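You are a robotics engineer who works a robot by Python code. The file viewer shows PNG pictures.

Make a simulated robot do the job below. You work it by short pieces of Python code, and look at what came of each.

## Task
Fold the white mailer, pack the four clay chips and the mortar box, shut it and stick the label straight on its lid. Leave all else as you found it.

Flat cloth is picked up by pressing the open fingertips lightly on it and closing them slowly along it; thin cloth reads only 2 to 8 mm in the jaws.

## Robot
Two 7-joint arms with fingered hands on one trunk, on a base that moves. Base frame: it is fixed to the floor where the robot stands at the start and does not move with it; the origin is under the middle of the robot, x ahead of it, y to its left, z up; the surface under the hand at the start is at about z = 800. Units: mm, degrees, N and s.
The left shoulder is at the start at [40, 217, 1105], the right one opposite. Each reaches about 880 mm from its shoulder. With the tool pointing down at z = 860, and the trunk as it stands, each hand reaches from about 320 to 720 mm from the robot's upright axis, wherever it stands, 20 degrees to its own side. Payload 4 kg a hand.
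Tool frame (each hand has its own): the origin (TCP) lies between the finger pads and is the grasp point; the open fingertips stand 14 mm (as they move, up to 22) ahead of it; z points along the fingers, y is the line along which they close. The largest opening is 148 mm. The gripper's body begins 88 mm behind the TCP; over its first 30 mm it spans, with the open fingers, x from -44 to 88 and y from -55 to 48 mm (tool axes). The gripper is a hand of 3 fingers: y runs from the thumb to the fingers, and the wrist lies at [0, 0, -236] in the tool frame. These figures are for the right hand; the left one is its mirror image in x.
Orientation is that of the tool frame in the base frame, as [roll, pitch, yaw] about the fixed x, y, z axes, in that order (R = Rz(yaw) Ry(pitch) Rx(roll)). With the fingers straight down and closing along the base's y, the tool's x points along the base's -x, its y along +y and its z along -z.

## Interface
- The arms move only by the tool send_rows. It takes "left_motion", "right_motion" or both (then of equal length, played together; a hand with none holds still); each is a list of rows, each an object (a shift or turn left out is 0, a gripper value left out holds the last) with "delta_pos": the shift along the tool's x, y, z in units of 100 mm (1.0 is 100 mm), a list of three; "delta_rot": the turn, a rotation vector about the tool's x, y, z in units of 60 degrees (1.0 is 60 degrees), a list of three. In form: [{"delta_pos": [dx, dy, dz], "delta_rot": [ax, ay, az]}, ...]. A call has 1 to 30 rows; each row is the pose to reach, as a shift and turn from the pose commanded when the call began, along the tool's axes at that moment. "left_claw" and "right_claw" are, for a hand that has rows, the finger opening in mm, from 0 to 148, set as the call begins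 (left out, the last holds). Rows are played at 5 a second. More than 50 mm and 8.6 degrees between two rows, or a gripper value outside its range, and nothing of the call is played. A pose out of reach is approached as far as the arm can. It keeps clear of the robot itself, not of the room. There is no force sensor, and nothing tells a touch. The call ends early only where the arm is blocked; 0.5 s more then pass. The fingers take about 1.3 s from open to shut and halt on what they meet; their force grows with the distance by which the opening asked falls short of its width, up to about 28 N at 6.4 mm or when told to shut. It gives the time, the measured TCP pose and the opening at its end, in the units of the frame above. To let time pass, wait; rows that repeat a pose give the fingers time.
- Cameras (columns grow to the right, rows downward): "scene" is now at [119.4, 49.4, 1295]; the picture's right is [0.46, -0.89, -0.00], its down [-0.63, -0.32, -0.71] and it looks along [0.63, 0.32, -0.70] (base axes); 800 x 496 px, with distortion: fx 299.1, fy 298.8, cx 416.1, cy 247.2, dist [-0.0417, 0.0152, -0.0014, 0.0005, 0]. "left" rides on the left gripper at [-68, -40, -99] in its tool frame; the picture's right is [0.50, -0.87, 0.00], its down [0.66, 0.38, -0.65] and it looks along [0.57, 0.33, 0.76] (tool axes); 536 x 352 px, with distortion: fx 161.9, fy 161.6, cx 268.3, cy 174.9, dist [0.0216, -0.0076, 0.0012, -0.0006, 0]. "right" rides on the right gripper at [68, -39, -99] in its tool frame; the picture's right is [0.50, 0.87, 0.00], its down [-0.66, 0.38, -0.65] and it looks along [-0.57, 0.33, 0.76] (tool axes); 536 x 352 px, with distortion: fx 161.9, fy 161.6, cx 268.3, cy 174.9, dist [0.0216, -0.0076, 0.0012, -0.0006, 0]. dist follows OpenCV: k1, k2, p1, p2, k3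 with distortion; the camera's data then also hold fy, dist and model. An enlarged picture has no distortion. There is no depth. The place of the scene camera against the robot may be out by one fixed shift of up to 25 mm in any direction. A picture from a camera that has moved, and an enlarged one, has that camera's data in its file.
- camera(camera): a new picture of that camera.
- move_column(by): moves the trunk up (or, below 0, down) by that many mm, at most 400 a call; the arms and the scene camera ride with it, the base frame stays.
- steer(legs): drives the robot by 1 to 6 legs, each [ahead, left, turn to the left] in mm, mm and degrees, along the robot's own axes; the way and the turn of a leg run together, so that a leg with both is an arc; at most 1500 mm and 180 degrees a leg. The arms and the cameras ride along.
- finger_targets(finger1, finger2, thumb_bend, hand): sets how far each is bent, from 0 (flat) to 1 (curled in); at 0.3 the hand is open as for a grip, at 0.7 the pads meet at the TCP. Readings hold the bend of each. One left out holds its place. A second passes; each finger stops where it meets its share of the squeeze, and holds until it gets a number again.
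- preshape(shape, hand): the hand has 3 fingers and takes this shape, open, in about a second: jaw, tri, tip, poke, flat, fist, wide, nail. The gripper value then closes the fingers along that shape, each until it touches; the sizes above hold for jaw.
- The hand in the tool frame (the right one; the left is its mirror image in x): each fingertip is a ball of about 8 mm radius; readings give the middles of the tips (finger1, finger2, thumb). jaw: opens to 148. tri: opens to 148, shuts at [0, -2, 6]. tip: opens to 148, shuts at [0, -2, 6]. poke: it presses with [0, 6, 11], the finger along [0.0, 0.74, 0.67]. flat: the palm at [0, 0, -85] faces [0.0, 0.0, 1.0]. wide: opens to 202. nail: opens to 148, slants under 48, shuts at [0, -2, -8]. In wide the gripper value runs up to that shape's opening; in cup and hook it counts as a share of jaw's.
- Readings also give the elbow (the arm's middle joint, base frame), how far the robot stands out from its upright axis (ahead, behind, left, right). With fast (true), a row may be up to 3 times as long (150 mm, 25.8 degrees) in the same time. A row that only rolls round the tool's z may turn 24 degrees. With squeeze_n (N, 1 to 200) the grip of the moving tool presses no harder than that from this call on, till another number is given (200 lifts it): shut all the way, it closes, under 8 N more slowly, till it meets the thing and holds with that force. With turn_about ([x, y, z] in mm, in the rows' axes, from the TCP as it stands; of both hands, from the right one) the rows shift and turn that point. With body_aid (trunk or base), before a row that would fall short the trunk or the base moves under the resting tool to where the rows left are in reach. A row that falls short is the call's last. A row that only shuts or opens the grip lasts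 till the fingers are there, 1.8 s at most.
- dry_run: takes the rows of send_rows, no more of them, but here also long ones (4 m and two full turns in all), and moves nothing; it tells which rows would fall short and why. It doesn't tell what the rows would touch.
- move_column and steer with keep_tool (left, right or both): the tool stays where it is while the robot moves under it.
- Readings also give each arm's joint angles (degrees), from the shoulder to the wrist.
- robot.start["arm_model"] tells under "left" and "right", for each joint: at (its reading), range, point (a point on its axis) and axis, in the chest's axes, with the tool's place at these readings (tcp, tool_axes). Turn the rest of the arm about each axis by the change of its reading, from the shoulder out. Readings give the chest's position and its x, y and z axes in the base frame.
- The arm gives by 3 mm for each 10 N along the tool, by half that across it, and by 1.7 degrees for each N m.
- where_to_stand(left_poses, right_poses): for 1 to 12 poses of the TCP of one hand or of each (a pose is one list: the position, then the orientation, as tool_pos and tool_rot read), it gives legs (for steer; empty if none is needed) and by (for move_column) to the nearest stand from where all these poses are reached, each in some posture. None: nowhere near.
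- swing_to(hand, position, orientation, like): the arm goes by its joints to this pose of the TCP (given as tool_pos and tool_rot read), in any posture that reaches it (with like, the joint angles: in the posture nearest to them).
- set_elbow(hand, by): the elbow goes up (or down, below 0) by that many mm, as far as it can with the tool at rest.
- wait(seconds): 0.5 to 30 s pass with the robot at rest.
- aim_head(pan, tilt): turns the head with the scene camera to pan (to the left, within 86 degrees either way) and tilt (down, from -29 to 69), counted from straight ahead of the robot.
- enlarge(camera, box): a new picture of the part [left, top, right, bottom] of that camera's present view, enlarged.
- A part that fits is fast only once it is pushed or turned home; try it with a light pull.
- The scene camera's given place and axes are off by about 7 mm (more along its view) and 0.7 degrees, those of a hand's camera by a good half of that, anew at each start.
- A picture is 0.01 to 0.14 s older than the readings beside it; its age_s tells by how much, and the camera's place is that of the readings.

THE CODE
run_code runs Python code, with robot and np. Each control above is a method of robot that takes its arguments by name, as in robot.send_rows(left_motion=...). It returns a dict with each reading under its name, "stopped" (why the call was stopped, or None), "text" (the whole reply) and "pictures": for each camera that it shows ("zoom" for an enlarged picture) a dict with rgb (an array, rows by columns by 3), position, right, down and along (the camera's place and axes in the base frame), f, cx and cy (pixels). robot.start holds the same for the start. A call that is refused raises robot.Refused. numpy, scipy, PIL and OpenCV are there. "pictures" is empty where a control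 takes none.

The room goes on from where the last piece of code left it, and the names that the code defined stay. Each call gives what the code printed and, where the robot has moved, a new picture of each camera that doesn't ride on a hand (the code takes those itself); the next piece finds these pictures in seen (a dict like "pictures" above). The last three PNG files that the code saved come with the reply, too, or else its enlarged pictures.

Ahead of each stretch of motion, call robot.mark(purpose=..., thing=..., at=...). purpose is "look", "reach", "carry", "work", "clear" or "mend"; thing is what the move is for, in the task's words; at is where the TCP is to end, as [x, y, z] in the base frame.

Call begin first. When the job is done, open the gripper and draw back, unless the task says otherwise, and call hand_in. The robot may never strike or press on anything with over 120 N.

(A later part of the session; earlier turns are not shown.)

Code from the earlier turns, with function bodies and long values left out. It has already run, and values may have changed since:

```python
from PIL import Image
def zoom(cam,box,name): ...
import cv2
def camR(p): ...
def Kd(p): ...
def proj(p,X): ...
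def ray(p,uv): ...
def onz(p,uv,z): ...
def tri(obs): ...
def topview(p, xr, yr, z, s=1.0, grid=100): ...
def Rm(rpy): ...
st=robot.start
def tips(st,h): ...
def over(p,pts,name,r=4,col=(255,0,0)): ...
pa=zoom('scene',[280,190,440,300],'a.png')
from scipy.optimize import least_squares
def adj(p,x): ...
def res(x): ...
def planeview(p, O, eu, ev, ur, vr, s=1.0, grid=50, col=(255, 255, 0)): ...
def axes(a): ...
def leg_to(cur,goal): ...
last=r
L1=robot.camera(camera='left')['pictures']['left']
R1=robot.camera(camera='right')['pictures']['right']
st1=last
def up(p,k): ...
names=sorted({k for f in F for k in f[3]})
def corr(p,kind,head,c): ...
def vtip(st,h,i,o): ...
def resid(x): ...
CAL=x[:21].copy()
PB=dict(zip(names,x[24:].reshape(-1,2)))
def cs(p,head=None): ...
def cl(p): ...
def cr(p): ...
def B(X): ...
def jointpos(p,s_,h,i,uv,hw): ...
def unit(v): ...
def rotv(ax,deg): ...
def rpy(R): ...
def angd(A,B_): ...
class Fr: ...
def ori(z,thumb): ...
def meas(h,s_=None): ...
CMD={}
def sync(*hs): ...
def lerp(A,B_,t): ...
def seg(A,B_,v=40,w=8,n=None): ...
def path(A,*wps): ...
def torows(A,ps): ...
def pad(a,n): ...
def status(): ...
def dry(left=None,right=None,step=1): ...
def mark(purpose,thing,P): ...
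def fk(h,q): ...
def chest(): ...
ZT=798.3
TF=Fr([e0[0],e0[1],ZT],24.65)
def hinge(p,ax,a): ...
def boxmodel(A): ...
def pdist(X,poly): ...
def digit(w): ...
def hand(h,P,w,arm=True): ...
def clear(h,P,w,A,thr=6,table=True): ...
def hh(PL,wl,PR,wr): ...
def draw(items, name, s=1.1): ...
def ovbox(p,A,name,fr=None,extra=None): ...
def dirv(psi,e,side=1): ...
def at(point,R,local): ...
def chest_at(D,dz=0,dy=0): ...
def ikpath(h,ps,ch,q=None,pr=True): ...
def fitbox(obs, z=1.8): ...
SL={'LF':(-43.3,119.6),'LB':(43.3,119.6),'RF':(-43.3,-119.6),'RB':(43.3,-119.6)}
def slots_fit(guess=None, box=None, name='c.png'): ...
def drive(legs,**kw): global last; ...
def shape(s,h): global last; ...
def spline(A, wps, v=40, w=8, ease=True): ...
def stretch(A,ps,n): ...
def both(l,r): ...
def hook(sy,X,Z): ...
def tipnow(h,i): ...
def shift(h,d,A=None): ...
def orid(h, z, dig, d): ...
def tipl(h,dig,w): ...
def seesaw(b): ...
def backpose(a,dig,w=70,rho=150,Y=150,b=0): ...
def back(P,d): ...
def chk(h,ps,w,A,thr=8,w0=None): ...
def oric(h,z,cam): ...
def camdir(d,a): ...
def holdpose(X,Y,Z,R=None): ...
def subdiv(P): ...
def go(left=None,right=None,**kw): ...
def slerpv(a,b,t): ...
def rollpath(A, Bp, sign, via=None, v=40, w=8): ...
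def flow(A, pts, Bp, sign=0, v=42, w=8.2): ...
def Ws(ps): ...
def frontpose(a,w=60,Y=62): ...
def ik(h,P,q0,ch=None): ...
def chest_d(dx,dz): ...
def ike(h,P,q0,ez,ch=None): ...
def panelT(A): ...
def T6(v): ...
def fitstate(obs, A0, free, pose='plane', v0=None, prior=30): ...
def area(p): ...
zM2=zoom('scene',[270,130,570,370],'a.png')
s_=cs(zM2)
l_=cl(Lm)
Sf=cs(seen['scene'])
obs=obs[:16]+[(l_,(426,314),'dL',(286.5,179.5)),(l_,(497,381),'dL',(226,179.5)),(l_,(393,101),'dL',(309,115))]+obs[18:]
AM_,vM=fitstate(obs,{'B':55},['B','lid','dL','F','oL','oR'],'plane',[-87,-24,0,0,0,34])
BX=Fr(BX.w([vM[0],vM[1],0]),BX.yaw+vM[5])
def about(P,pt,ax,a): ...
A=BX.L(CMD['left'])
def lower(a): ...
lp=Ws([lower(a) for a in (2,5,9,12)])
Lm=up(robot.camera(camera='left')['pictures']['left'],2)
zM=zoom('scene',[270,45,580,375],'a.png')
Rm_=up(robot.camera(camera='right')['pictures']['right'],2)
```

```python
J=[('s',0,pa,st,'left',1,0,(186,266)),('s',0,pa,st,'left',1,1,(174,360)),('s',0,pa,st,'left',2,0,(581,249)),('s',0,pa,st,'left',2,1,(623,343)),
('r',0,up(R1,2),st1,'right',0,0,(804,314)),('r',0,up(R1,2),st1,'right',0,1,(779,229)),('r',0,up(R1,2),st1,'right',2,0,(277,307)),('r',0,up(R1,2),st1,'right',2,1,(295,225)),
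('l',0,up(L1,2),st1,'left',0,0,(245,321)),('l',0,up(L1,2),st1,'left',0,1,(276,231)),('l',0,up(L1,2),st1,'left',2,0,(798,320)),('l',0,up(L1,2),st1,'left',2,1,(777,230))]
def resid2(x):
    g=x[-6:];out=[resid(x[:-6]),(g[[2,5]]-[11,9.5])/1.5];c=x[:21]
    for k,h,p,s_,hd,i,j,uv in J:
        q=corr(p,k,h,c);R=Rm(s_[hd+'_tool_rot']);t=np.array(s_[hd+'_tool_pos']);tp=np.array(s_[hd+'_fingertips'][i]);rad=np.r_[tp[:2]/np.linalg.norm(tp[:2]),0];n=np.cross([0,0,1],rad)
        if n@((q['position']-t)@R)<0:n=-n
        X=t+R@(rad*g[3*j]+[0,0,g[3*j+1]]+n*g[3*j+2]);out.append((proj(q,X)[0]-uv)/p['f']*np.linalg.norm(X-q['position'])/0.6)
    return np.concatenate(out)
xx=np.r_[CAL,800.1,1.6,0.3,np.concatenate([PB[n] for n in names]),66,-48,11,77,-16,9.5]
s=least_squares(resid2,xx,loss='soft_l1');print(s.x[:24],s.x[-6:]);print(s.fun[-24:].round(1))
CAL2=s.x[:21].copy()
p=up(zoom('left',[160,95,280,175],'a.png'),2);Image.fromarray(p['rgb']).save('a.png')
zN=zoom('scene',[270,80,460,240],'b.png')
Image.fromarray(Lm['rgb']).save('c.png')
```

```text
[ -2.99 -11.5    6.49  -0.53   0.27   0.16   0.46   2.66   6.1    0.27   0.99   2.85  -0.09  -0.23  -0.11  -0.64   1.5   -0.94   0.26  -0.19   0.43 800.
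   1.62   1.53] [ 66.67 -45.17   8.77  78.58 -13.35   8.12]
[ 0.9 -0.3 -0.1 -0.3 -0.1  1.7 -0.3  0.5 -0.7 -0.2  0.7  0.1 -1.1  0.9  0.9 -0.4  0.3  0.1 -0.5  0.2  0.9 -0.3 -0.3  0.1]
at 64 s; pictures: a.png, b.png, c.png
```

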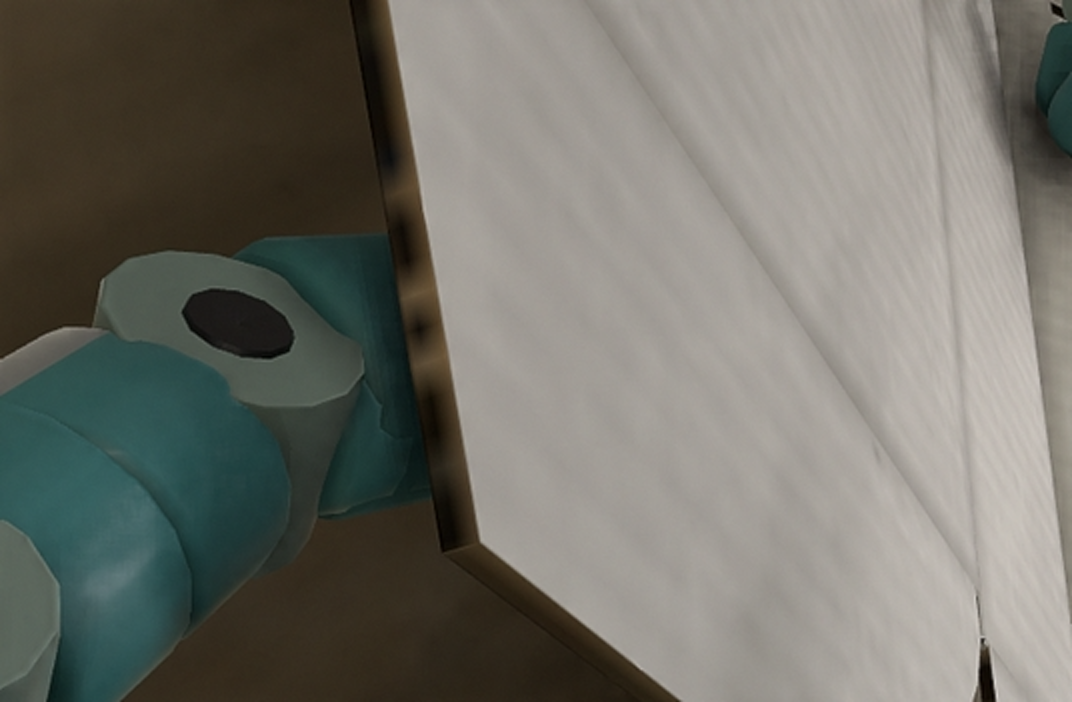

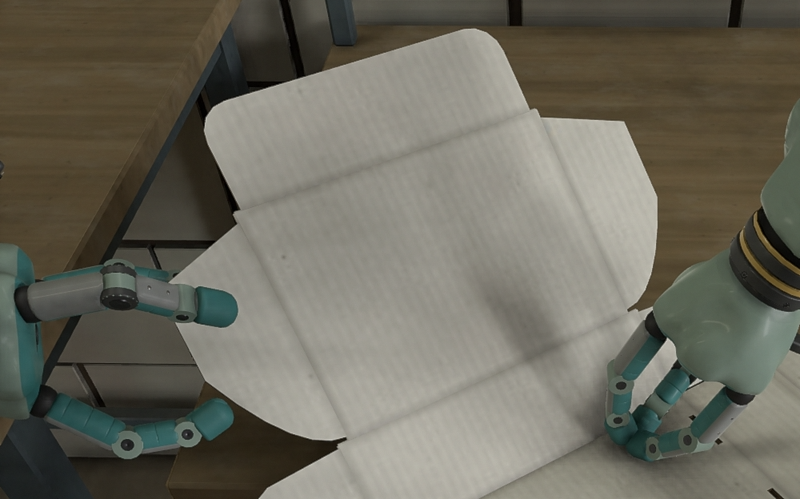

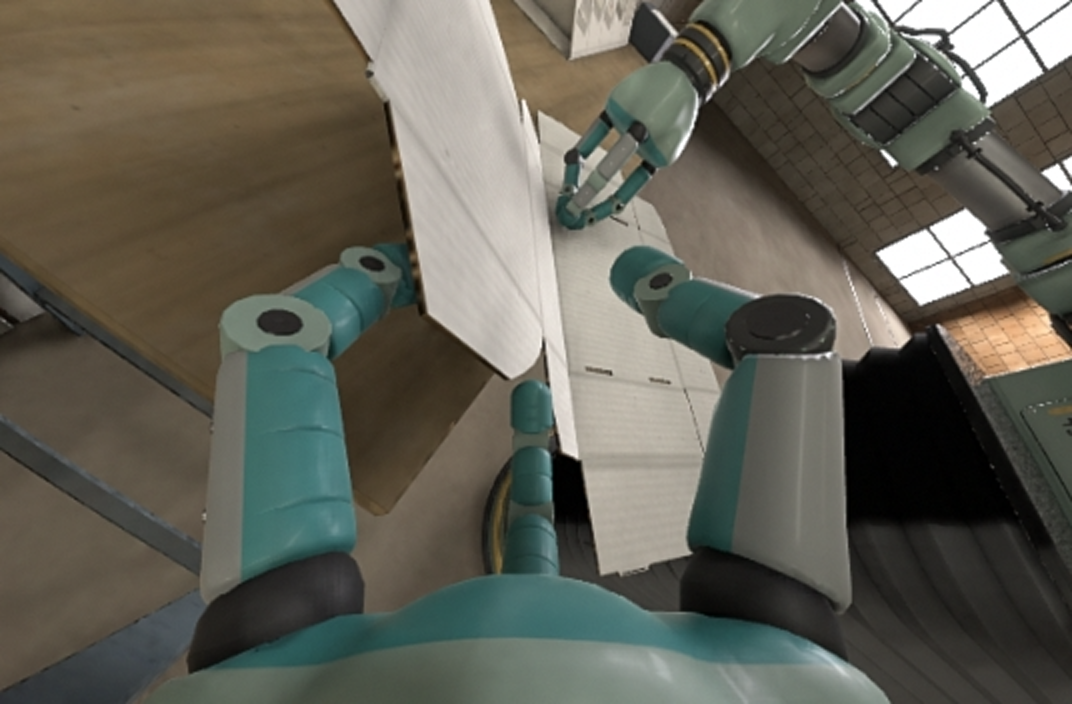

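```python
CAL=CAL2
s_=cs(zN);l_=cl(Lm);r_=cr(Rm_);s2=cs(zM)
obs=[(s_,(234,213),'lid',(315,115)),(s_,(537,110),'lid',(315,-115)),(s_,(625,122),'dR',(286.5,-179.5)),(s_,(657,197),'dR',(226,-179.5)),(s_,(338,446),'B',(154.3,122.5)),
(l_,(598,371),'base',SL['LB']),(l_,(660,380),'base',SL['LF']),(l_,(599,575),'iL',(75.3,276.3)),(l_,(539,111),'iR',(75.3,-276.3)),(l_,(426,314),'dL',(286.5,179.5)),(l_,(506,378),'dL',(226,179.5)),(l_,(388,99),'dL',(309,115)),(l_,(563,453),'BL',(137,200)),
(r_,(499,191),'base',SL['RB']),(r_,(277,398),'B',(154.3,-122.5)),(r_,(124,655),'lid',(315,-115)),
(s2,(319,335),'base',SL['LB']),(s2,(353,382),'base',SL['LF']),(s2,(497,297),'base',SL['RF']),(s2,(244,478),'iL',(-75.3,276.3)),(s2,(587,266),'iR',(-75.3,-276.3))]
AM_,vM=fitstate(obs,{'B':44},['B','lid','dL','dR'],'plane')
print(clear('left',BX.L(meas('left')),70,AM_,15))
ovbox(l_,AM_,'b.png');ovbox(s_,AM_,'a.png')
```

```text
res mm [ 0.6  1.1  1.4  0.4  0.9  1.6  2.4  1.8  4.   1.1  2.7  2.7  0.2  1.3  1.1 12.9  0.2  1.2  1.6  0.8  2.6]
pose [-1.6 -0.2  0.   0.   0.   0.2] {'B': 41.3, 'lid': -1.1, 'dL': 2.2, 'dR': -1.5}
{'dL': ('f1T', 0.9)}
at 64 s; pictures: b.png, a.png
```

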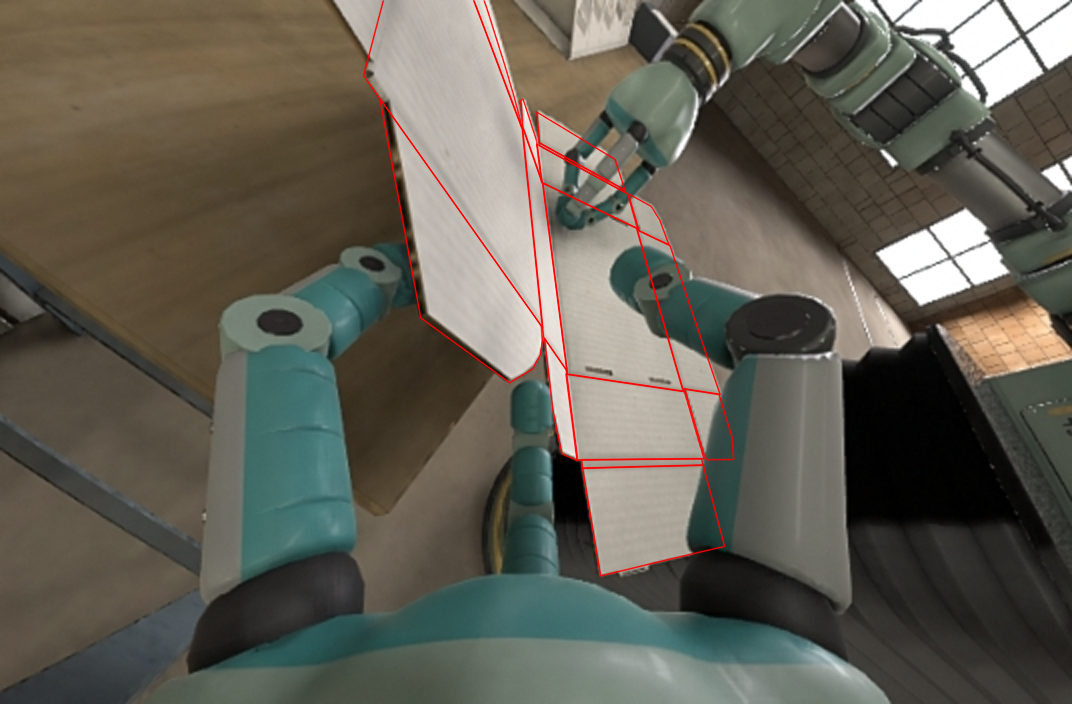

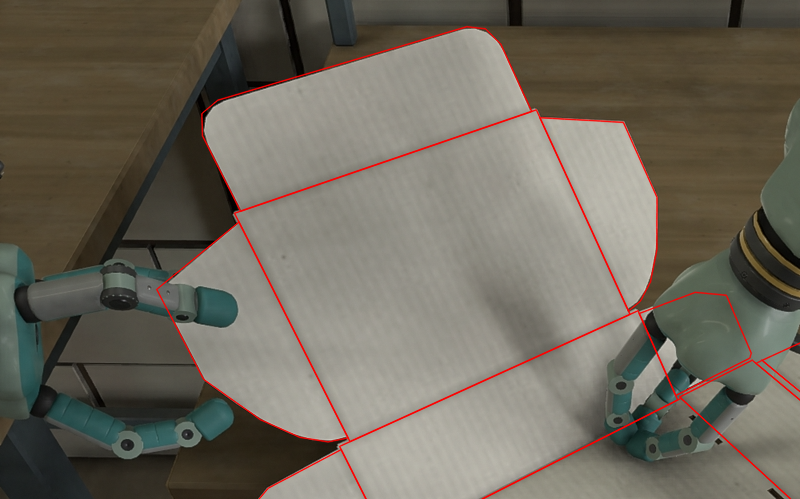

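```python
BX=Fr(BX.w([vM[0],vM[1],0]),BX.yaw+vM[5]);AM_.pop('T')
A=BX.L(CMD['left'])
def lower(a):
    P=about(A,[81.3,0,1],[0,1,0],a);tl=tipl('left','f1',70);tip=P[0]+P[1]@tl
    R=rotv([0,1,0],a*0.3)@A[1];R=rotv(np.cross(R[:,2],[0,0,-1]),a*0.55)@R
    return at(tip,R,tl)
lp=Ws([lower(a) for a in (2,5,9,13)])
chk('left',lp,70,AM_,8);print(clear('left',lower(13),70,{'B':28},20))
mark('mend','white mailer back wall',lp[-1])
go(left=lp)
Lm=up(robot.camera(camera='left')['pictures']['left'],2);ovbox(cl(Lm),{'B':28},'b.png')
zM=zoom('scene',[270,45,580,375],'a.png');ovbox(cs(zM),{'B':28},'a.png')
```

```text
left 4 rows {'dL': ('f2T', 1.9, 0)}
{'dL': ('f1m', -1.5)}
left box [216.3 169.4  89.6] err [ 0.6  0.8 -2.2] rot err 0.2 open 68.5 q [  46.   47.  -31.   78.  -90.   84. -113.] elb [ 69. 555. 140.]
right box [ 62.1 -70.2  20.9] err [1.6 0.9 2.9] rot err 0.1 open 0.0 q [ 83.  26. -91.  75. -98.  74.  53.] elb [-284. -197.  265.]
at 66 s; pictures: scene, b.png, a.png
```

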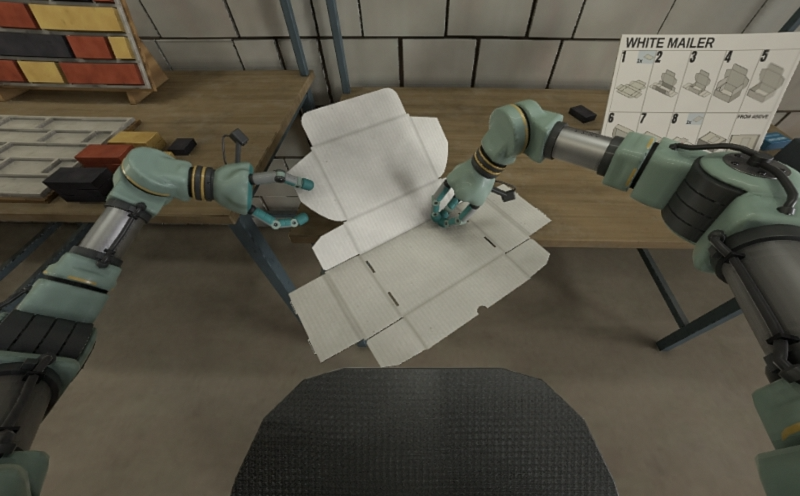

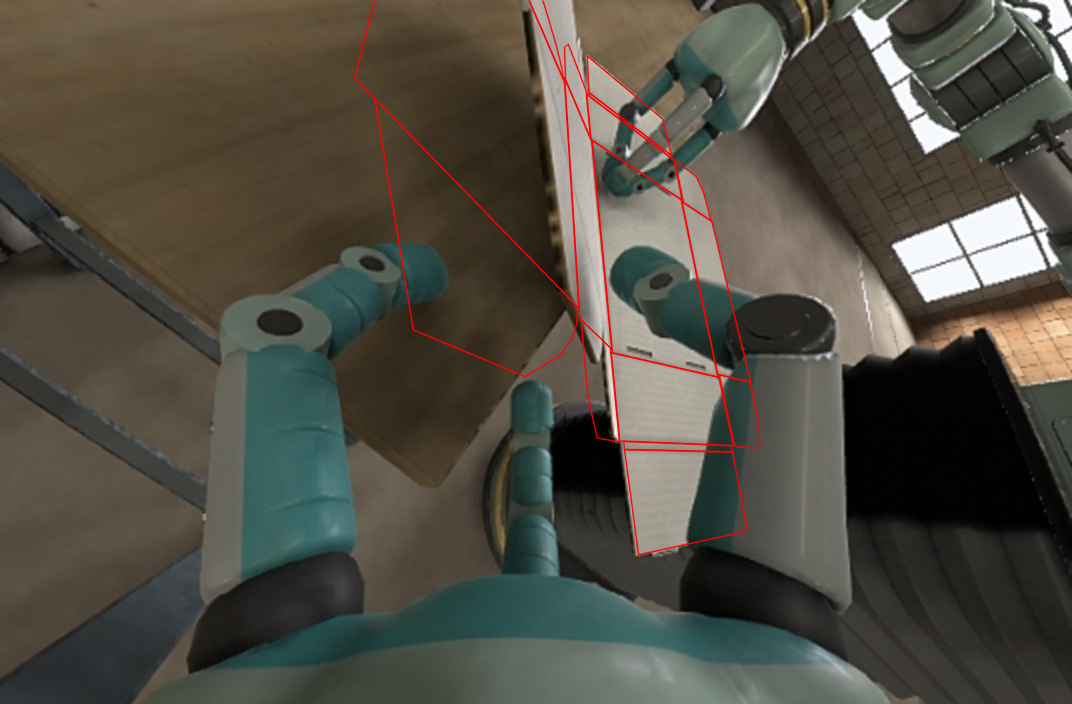

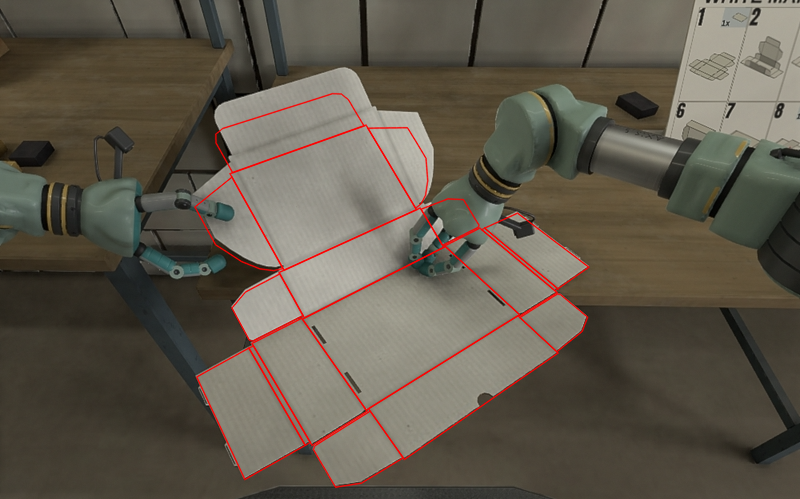

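```python
AM_={'B':41,'lid':-1.5}
piv=BX.l(tips(last,'right')).mean(0);pivT=TF.l(BX.w(piv));print(piv,pivT)
yaw0=BX.yaw-TF.yaw
def frame_at(t,dx=0):
    y=yaw0*(1-t);o=pivT-Rm([0,0,y])@piv;return Fr(TF.w([o[0]+dx,o[1],0]),TF.yaw+y)
def pusher(t,gap=0,z=0.9,Y=85,dx=0,w=96):
    f=frame_at(t,dx);d=TF.R@dirv(88-8*t,60)
    R=orid('left',d,'f1',TF.R@[-0.45,0.9,0]);return at(f.w([-154.3-8.5-gap,Y,z]),R,tipl('left','f1',w))
for t in (0,0.5,1):
    print(t,TF.l(frame_at(t).o).round(),clear('left',frame_at(t).L(pusher(t)),96,AM_,15,False),TF.l(pusher(t)[0]).round())
A0=BX.L(CMD['left']);print(A0[0],TF.l(CMD['left'][0]))
out=(A0[0]+[-6,58,8],A0[1])
P0=BX.L(pusher(0,14))
lp=Ws(seg(A0,out,30)+flow(out,[(0.22,[135,250,105]),(0.55,[-30,185,95]),(0.85,[-125,80,62])],P0))
chk('left',lp,96,AM_,14,w0=70)
pp=[pusher(t) for t in np.linspace(0,1,12)]
ikpath('left',lp+pp,chest());dry(left=lp+pp)
```

```text
[ 62.99 -67.27  15.54] [ 46.3  -38.17  15.54]
0 [-44. -20.   0.] {'F': ('f1d', -1.4)} [-198.  -84.   31.]
0.5 [-34.   7.   0.] {'F': ('f1T', -0.4)} [-189.   -1.   32.]
1 [-17.  29.   0.] {'F': ('f1T', -0.4)} [-154.   75.   33.]
[215.78 168.61  91.79] [ 33.7  242.59  91.79]
left 16 rows {'F': ('f1T', 4.2, 14), 'FL': ('f1d', 13.8, 14)}
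    0 [  43.   50.  -30.   80.  -88.   85. -114.] 0.0 elbow [ 65. 578. 144.]
    7 [  34.   61.  -29.  126. -103.   78.  -30.] 0.0 elbow [ 40. 644. 161.]
    8 [  37.   56.  -32.  132. -112.   82.  -14.] 0.0 elbow [ 48. 618. 148.]
    14 [  52.   17.  -59.  129. -153.  113.   49.] 0.0 elbow [ 43. 363.  97.]
    21 [  49.   25.  -56.  131. -151.  114.   49.] 0.0 elbow [ 54. 413.  95.]
    27 [  47.   37.  -48.  129. -142.  108.   38.] 0.0 elbow [ 67. 492. 111.]
every row is in reach
left fingertips at the last pose, as now bent (base frame): [[-106.0, 516.0, 804.0], [-80.0, 456.0, 841.0], [-36.0, 512.0, 829.0]]
at 66 s; pictures: scene
```

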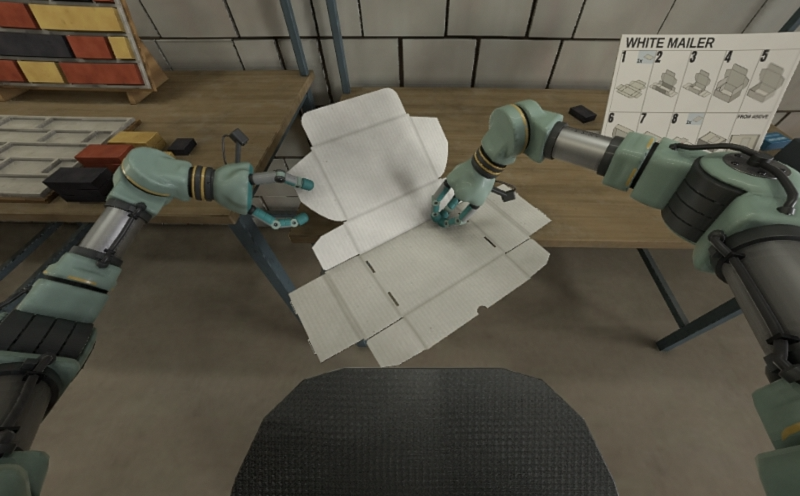

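```python
lp=Ws(seg(A0,out,30)+flow(out,[(0.22,[135,250,105]),(0.55,[-30,185,95]),(0.85,[-132,82,66])],P0))
chk('left',lp,96,AM_,14,w0=70)
mark('mend','white mailer blank',lp[-1])
go(left=lp,lc=96);print(BX.l(tips(last,'left')))
Lm=up(robot.camera(camera='left')['pictures']['left'],2);ovbox(cl(Lm),AM_,'b.png')
zM=zoom('scene',[270,130,580,400],'a.png');ovbox(cs(zM),AM_,'a.png')
```

```text
left 16 rows {'F': ('f1T', 6.9, 14)}
left box [-176.3   38.    29.2] err [ 0.7  0.7 -1.7] rot err 0.3 open 95.9 q [  55.   13.  -66.  126. -154.  111.   62.] elb [ 38. 332. 105.]
right box [ 61.4 -71.5  21.3] err [ 0.8 -0.4  3.3] rot err 0.2 open 0.0 q [ 83.  26. -91.  75. -98.  74.  53.] elb [-284. -197.  265.]
[[-176.19   84.65   -0.78]
 [-224.9    17.77   46.72]
 [-131.88    2.78   25.07]]
at 70 s; pictures: scene, b.png, a.png
```

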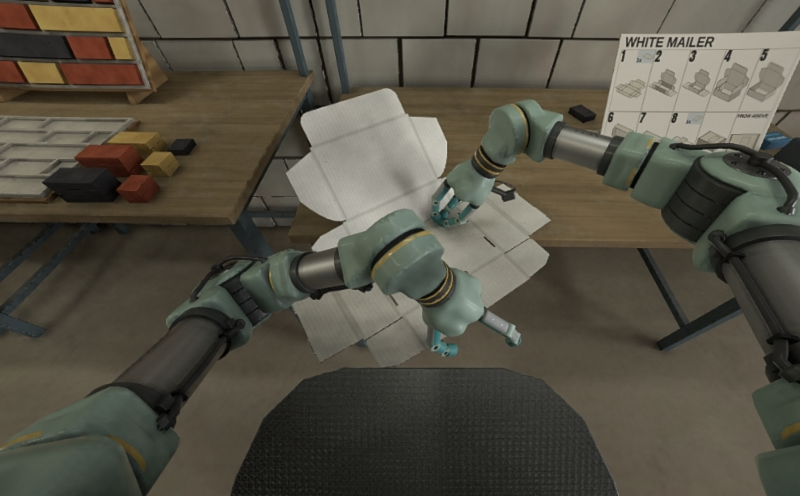

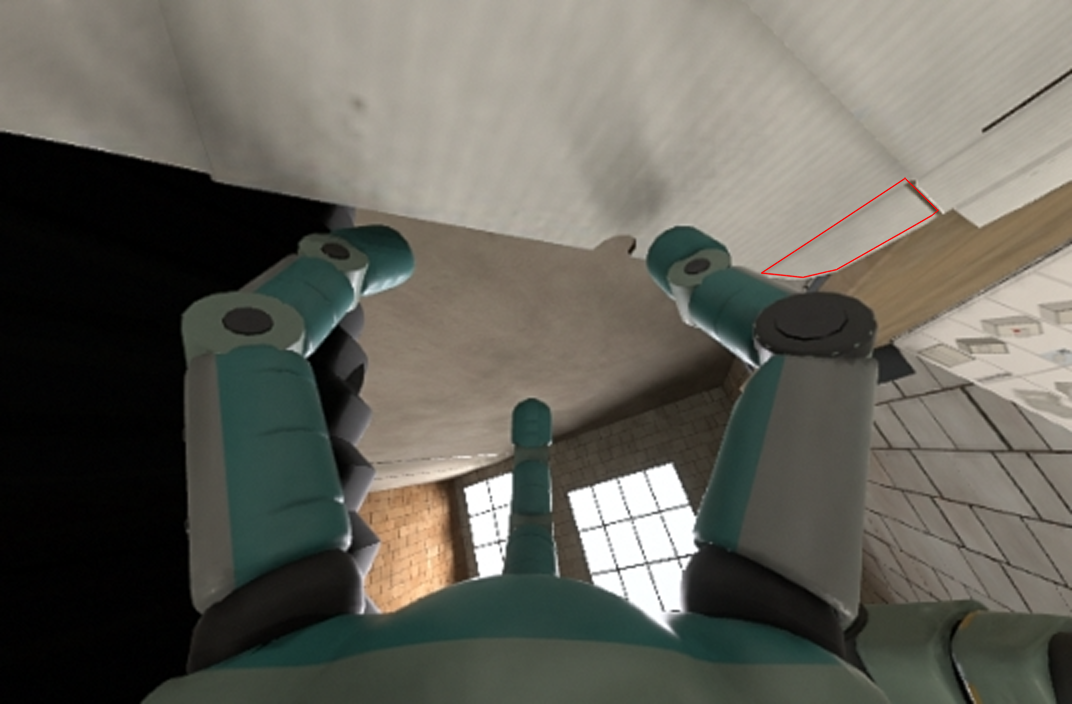

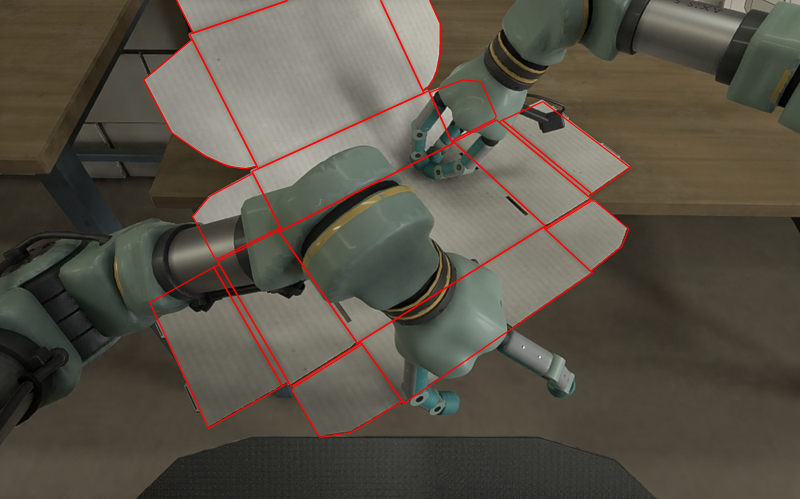

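```python
def ovbox(p,A,name,fr=None,pts=None):
    fr=fr or BX;im=np.ascontiguousarray(p['rgb']).copy()
    for n,poly in boxmodel(A).items():
        for a,b in zip(poly,np.roll(poly,-1,0)):
            uv=proj(p,fr.w(np.linspace(a,b,14)))
            for u,v in zip(uv,uv[1:]):
                if max(np.abs(u).max(),np.abs(v).max())<4000: cv2.line(im,tuple((u*8).round().astype(int).tolist()),tuple((v*8).round().astype(int).tolist()),(255,0,0),1,cv2.LINE_AA,3)
    Image.fromarray(im).save(name)
X,e=tri([(cl(Lm),(213,180)),(cs(zM),(405,403))]);print(BX.l(X),e)
print(BX.l(onz(cl(Lm),[(213,180),(627,235)],ZT+1.8)))
ts=[0,0.04,0.1,0.18,0.26,0.34,0.42,0.5]
lp=[pusher(0,6,z=2)]+[pusher(t,z=2) for t in ts]
rp=[shift('right',[0,0,1])]
mark('mend','white mailer blank',lp[-1])
go(left=lp,right=rp)
f=frame_at(0.5)
Lm=up(robot.camera(camera='left')['pictures']['left'],2);ovbox(cl(Lm),AM_,'b.png',f)
zM=zoom('scene',[270,90,580,380],'a.png');ovbox(cs(zM),AM_,'a.png',f)
```

```text
[-155.25  122.51    2.56] [0.8669378806363142, 0.8669378806363247]
[[-155.49  123.48    1.8 ]
 [-145.71    1.19    1.8 ]]
left box [-105.3   99.2   33. ] err [ 1.4 -0.3  0.1] rot err 0.4 open 97.0 q [  53.   28.  -60.  132. -146.  107.   54.] elb [ 71. 425. 117.]
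right box [ 61.3 -71.2  21.4] err [ 0.8 -0.1  2.4] rot err 0.2 open 0.0 q [ 83.  26. -91.  75. -98.  75.  53.] elb [-284. -197.  265.]
at 73 s; pictures: scene, b.png, a.png
```

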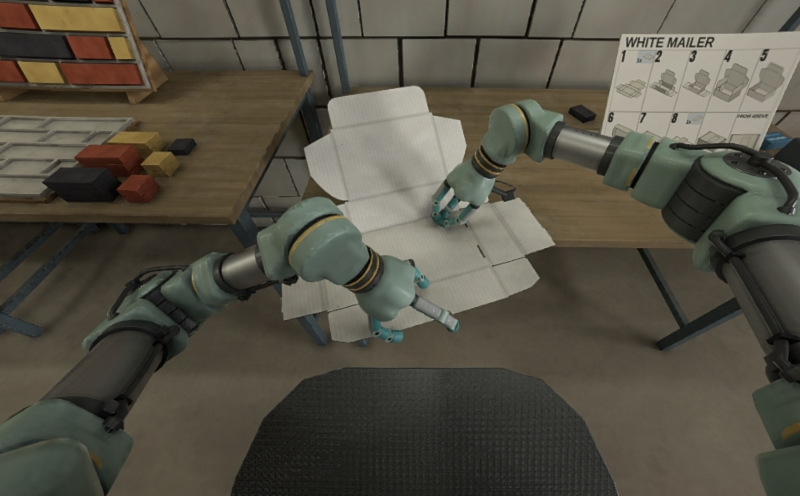

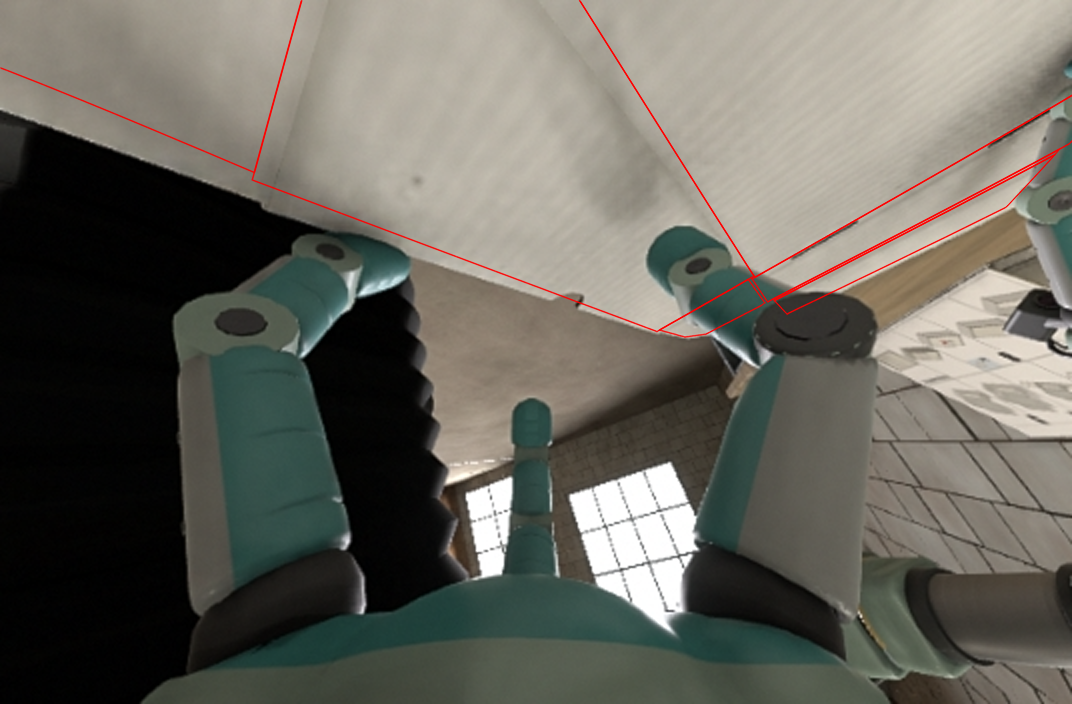

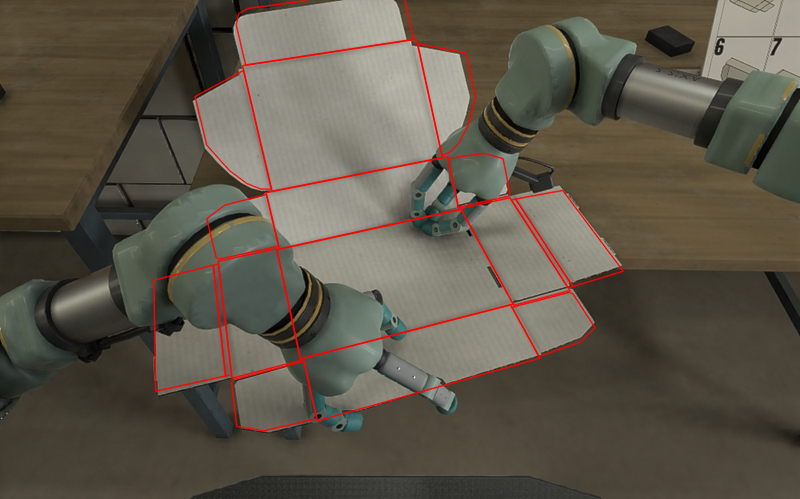

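```python
lp=[pusher(t,z=3.5) for t in (0.55,0.62,0.7,0.78,0.86,0.94,1.0,1.02)]
mark('mend','white mailer blank',lp[-1])
go(left=lp)
f=frame_at(1)
Lm=up(robot.camera(camera='left')['pictures']['left'],2);ovbox(cl(Lm),AM_,'b.png',f)
zM=zoom('scene',[255,70,580,350],'a.png');ovbox(cs(zM),AM_,'a.png',f)
```

```text
left box [-28.5 142.   34. ] err [ 2.8 -0.4 -1.2] rot err 0.3 open 96.6 q [  51.   40.  -54.  129. -137.  101.   42.] elb [ 78. 504. 136.]
right box [ 61.6 -71.1  21.4] err [1.1 0.  2.4] rot err 0.3 open 0.0 q [ 83.  26. -91.  75. -98.  75.  53.] elb [-284. -197.  265.]
at 75 s; pictures: scene, b.png, a.png
```

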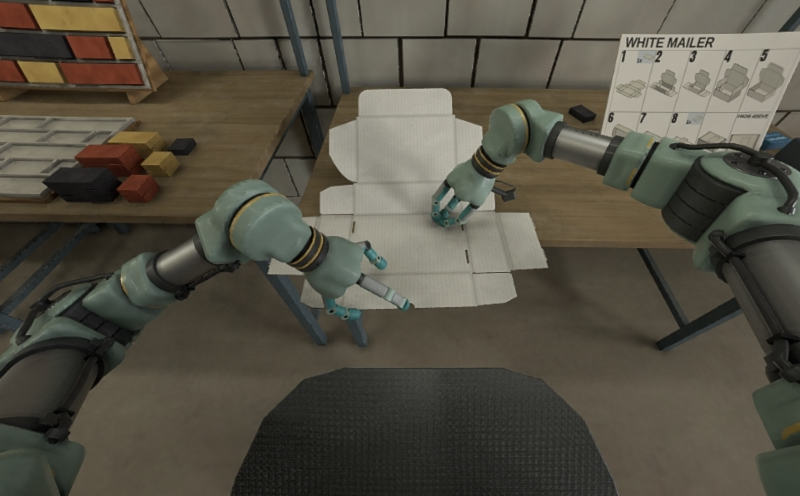

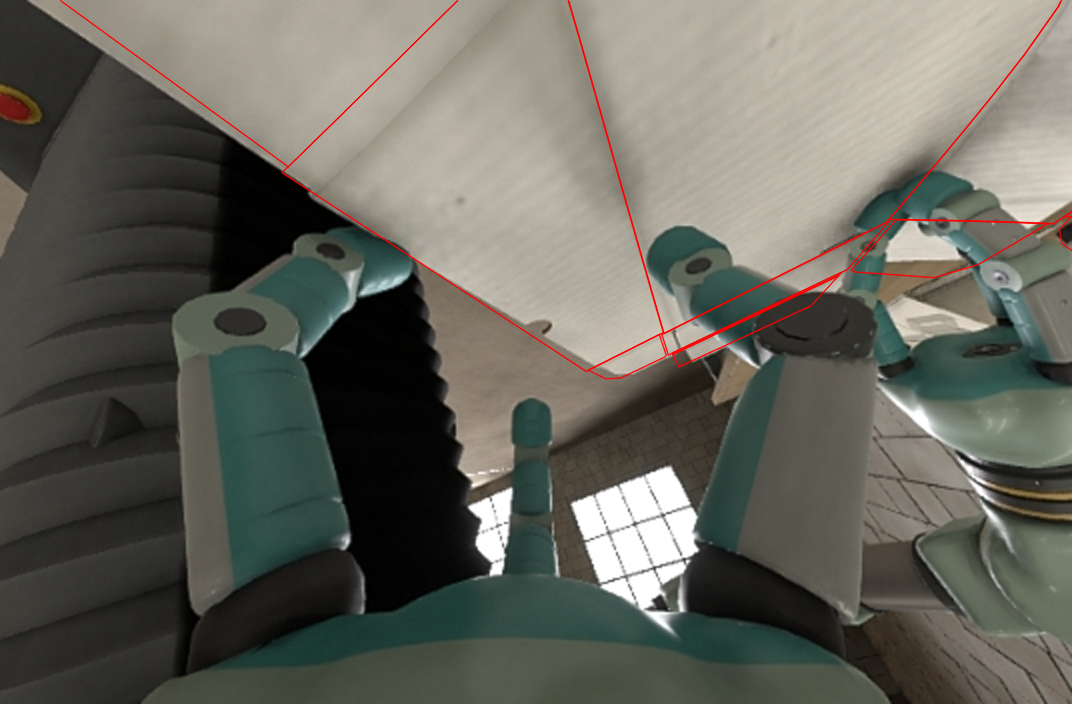

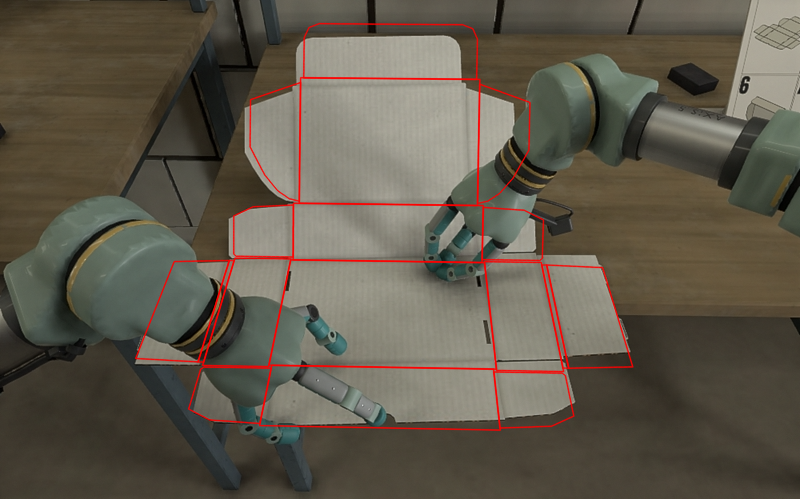

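```python
BX=frame_at(1);s_=cs(zM);l_=cl(Lm);Rm_=up(robot.camera(camera='right')['pictures']['right'],2)
obs=[(s_,(288,281),'base',SL['LB']),(s_,(487,332),'base',SL['RF']),(s_,(136,364),'iL',(-75.3,276.3)),(s_,(629,351),'iR',(-75.3,-276.3)),(s_,(596,256),'iR',(75.3,-276.3)),
(s_,(501,419),'F',(-154.3,-122.5)),(s_,(574,403),'FR',(-137,-200)),(s_,(246,108),'dL',(286.5,179.5)),(s_,(245,154),'dL',(226,179.5)),(s_,(296,85),'lid',(315,115)),(s_,(466,83),'lid',(315,-115)),(s_,(229,219),'BL',(137,200))]
AM_,vM=fitstate(obs,{'B':38},['B'],'plane')
BX=Fr(BX.w([vM[0],vM[1],0]),BX.yaw+vM[5]);AM_.pop('T');print(TF.l(BX.o),BX.yaw-TF.yaw)
print(BX.l(tips(last,'left')),BX.l(tips(last,'right')))
ovbox(cr(Rm_),AM_,'b.png');ovbox(s_,AM_,'a.png')
```

```text
res mm [0.7 0.4 2.2 2.1 1.  3.3 1.6 1.4 3.5 3.6 1.2 1.4]
pose [5.7 1.3 0.  0.  0.  2.6] {'B': 33.6}
[-10.99  30.35   0.  ] 2.57016603511304
[[-160.75   96.02    1.31]
 [-167.38   11.54   49.34]
 [ -79.83   49.66   34.25]] [[ 49.41 -74.39  14.06]
 [ 54.35 -66.95  17.83]
 [ 58.83 -74.79  16.25]]
at 75 s; pictures: b.png, a.png
```

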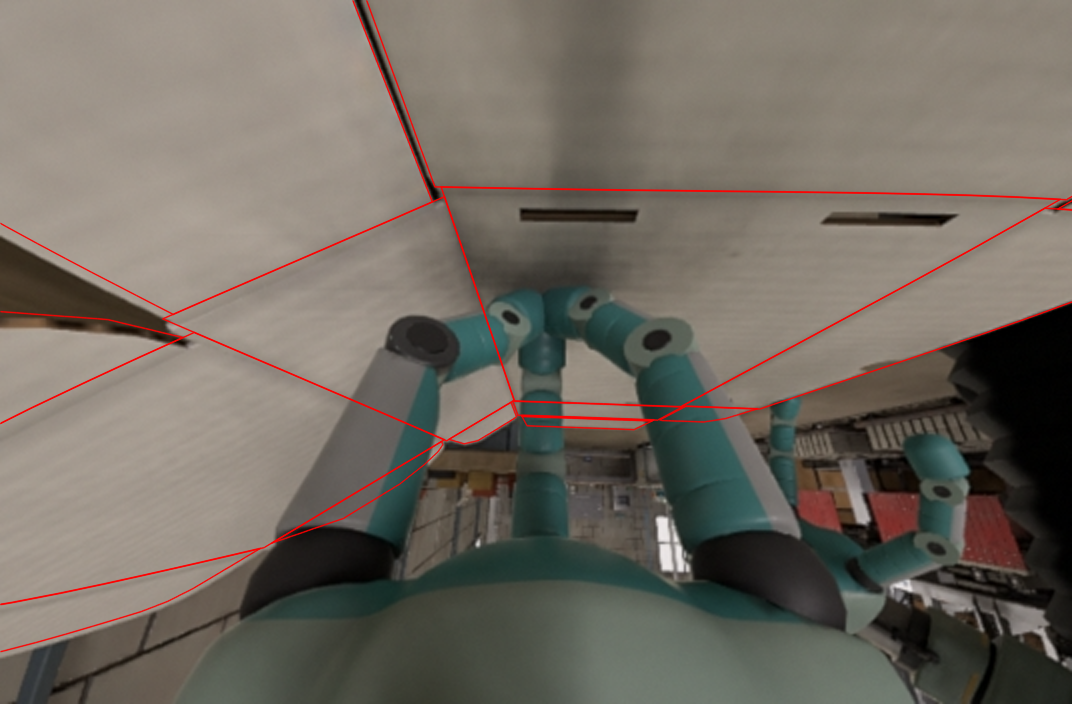

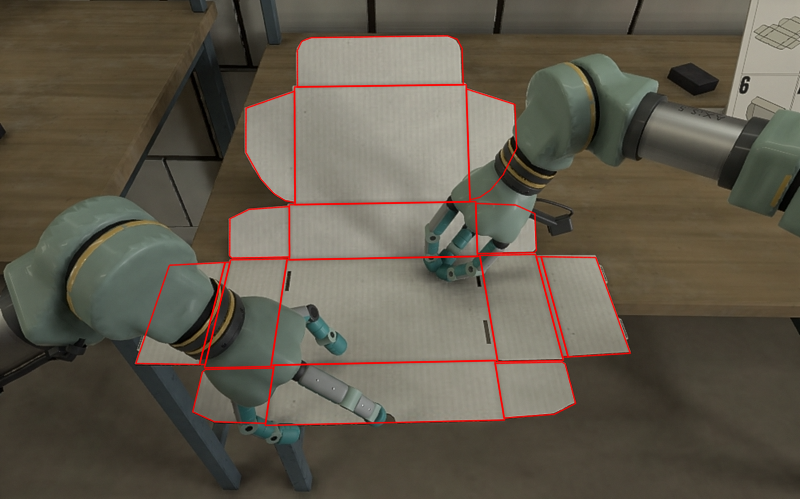

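```python
AM_={'B':37,'lid':-2}
def tshift(h,d,A=None):
    A=A or CMD[h];return (A[0]+TF.R@np.array(d,float),A[1])
rp=[tshift('right',[0,0,z]) for z in (5,12,16)]
lp=[CMD['left']]*2+[tshift('left',[57*t,-14*t,0]) for t in (0.08,0.25,0.45,0.65,0.83,0.95,1)]
mark('mend','white mailer blank',lp[-1])
go(left=lp,right=rp)
f=Fr(TF.w([43,14,0]),TF.yaw)
zM=zoom('scene',[255,60,580,330],'a.png');ovbox(cs(zM),AM_,'a.png',f)
Rm_=up(robot.camera(camera='right')['pictures']['right'],2);ovbox(cr(Rm_),AM_,'b.png',f)
```

```text
left box [-81.6  37.4  33.6] err [ 1.1  0.2 -1.6] rot err 0.1 open 97.0 q [  56.   36.  -55.  117. -135.  100.   36.] elb [-216.  390.  142.]
right box [ 55.4 -74.4  35.1] err [1.2 1.2 0.1] rot err 0.1 open 0.0 q [ 85.  26. -91.  76. -97.  76.  53.] elb [-166. -370.  272.]
at 77 s; pictures: scene, a.png, b.png
```

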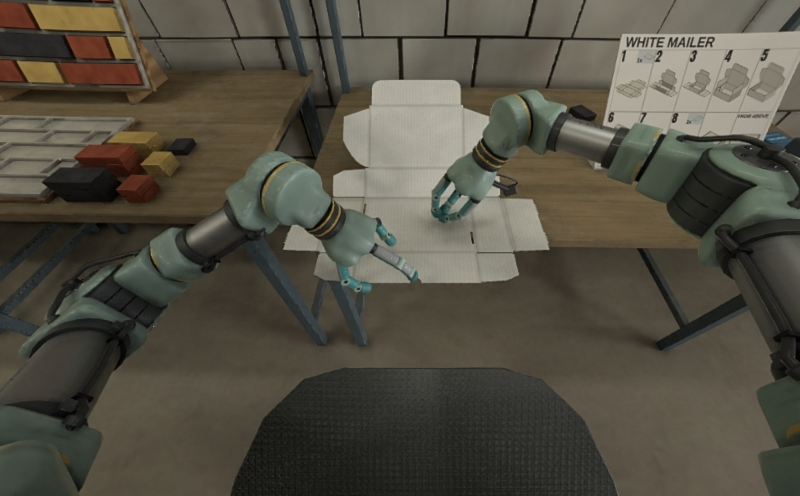

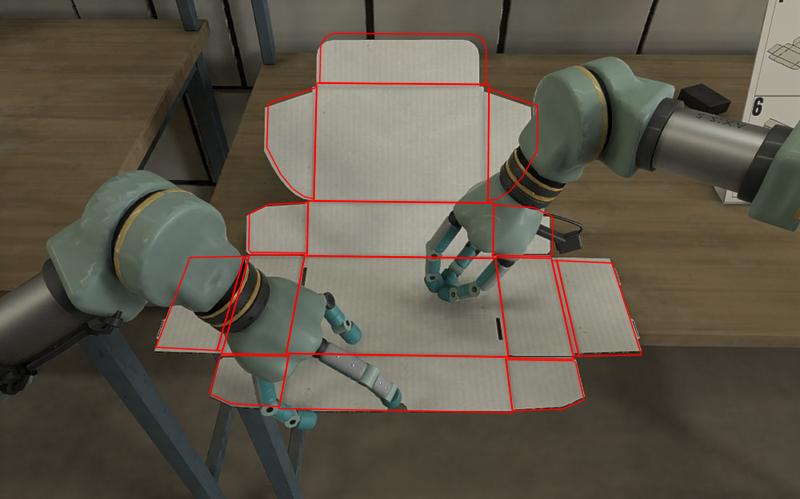

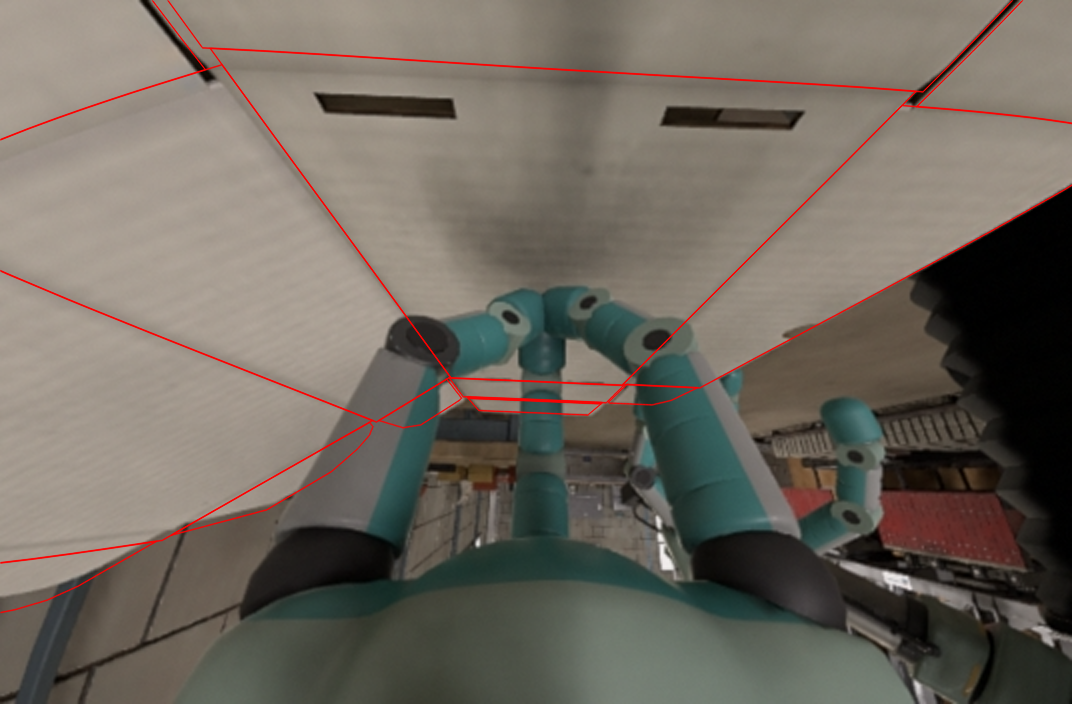

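```python
BX=f;s_=cs(zM);r_=cr(Rm_)
obs=[(s_,(304,276),'base',SL['LB']),(s_,(499,329),'base',SL['RF']),(s_,(155,349),'iL',(-75.3,276.3)),(s_,(639,351),'iR',(-75.3,-276.3)),(s_,(610,257),'iR',(75.3,-276.3)),
(s_,(511,409),'F',(-154.3,-122.5)),(s_,(582,395),'FR',(-137,-200)),(s_,(264,108),'dL',(286.5,179.5)),(s_,(314,87),'lid',(315,115)),(s_,(483,86),'lid',(315,-115)),(s_,(246,215),'BL',(137,200)),
(r_,(385,105),'base',SL['RB']),(r_,(733,119),'base',SL['RF'])]
AM_,vM=fitstate(obs,{'B':35,'lid':-2},['B'],'plane')
BX=Fr(BX.w([vM[0],vM[1],0]),BX.yaw+vM[5]);AM_.pop('T');print(TF.l(BX.o),BX.yaw-TF.yaw)
sync()
def frontpose(a,w=70,Y=72,rho=58):
    Ra=rotv([0,1,0],a)
    R=orid('left',dirv(62,38+8*np.clip(a/90,0,1)),'f1',[0,0,-1])
    return at(np.array([-81.3,Y,0.9])+Ra@[-rho,0,-9.5],R,tipl('left','f1',w))
Rh3=oric('right',[-0.08,0.45,-0.89],[0,-1,0]);PH3=holdpose(28,-55,16,Rh3)
for a in (-12,0,15,30,50,70,90,112,140,160,172):
    A={**AM_,'F':max(a,0)};print(a,clear('left',frontpose(a),70,A,12),clear('right',PH3,0,A,12),hh(frontpose(a),70,PH3,0))
A0=BX.L(CMD['left']);P0=frontpose(-10)
lp=Ws(flow(A0,[(0.45,lerp(A0,P0,0.45)[0]+[-20,0,-8]),(0.8,lerp(A0,P0,0.8)[0]+[-12,0,-6])],P0,v=14))
chk('left',lp,70,AM_,14,w0=96)
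dry(left=lp+Ws([frontpose(a) for a in range(0,175,20)]),right=[BX.W(PH3)])
```

```text
res mm [1.5 1.  1.8 0.7 4.3 1.9 2.1 2.2 1.7 1.7 1.1 1.3 1.8]
pose [0.4 1.9 0.  0.  0.  0.9] {'B': 34.4}
[43.38 15.91  0.  ] 0.855278227706286
-12 {'F': ('f1p', -4.2), 'FL': ('f1p', -1.8)} {'base': ('thT', 4.1), 'table': ('thT', 5.9)} ('thT', 'f2m', 134.1)
0 {'F': ('f1m', -9.1), 'FL': ('f1p', 1.7)} {'base': ('thT', 4.1), 'table': ('thT', 5.9)} ('thT', 'f2m', 135.9)
15 {'F': ('f1m', -5.2), 'FL': ('f1p', 3.7)} {'base': ('thT', 4.1), 'table': ('thT', 5.9)} ('thT', 'f2m', 134.3)
30 {'F': ('f1m', -1.1), 'FL': ('f1p', 6.8)} {'base': ('thT', 4.1), 'table': ('thT', 5.9)} ('thT', 'f2p', 129.9)
50 {'F': ('f1T', 0.6), 'FL': ('f1m', 11.5)} {'base': ('thT', 4.1), 'table': ('thT', 5.9)} ('thT', 'f2p', 121.2)
70 {'F': ('f1T', 0.6)} {'base': ('thT', 4.1), 'table': ('thT', 5.9)} ('thT', 'f2p', 110.1)
90 {'F': ('f1T', 0.6)} {'base': ('thT', 4.1), 'table': ('thT', 5.9)} ('thT', 'f2p', 97.6)
112 {'F': ('f1T', 0.6)} {'base': ('thT', 4.1), 'table': ('thT', 5.9)} ('thT', 'f2p', 85.6)
140 {'F': ('f1T', 0.6)} {'base': ('thT', 4.1), 'F': ('f1p', 10.6), 'table': ('thT', 5.9)} ('thT', 'f2p', 73.7)
160 {'F': ('f1T', 0.6)} {'base': ('thT', 4.1), 'F': ('f1m', 10.0), 'table': ('thT', 5.9)} ('thT', 'f2p', 69.9)
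172 {'base': ('f1T', 8.6), 'F': ('f1T', 0.6), 'table': ('f1T', 10.4)} {'base': ('thT', 4.1), 'table': ('thT', 5.9)} ('f2T', 'f2m', 69.1)
left 4 rows {'F': ('f1p', -3.7, 3), 'FL': ('f1p', -0.6, 3)}
every row is in reach
left fingertips at the last pose, as now bent (base frame): [[61.0, 583.0, 819.0], [82.0, 508.0, 877.0], [140.0, 586.0, 878.0]]
right fingertips at the last pose, as now bent (base frame): [[172.0, 481.0, 814.0], [173.0, 491.0, 817.0], [180.0, 486.0, 813.0]]
at 77 s; pictures: scene
```

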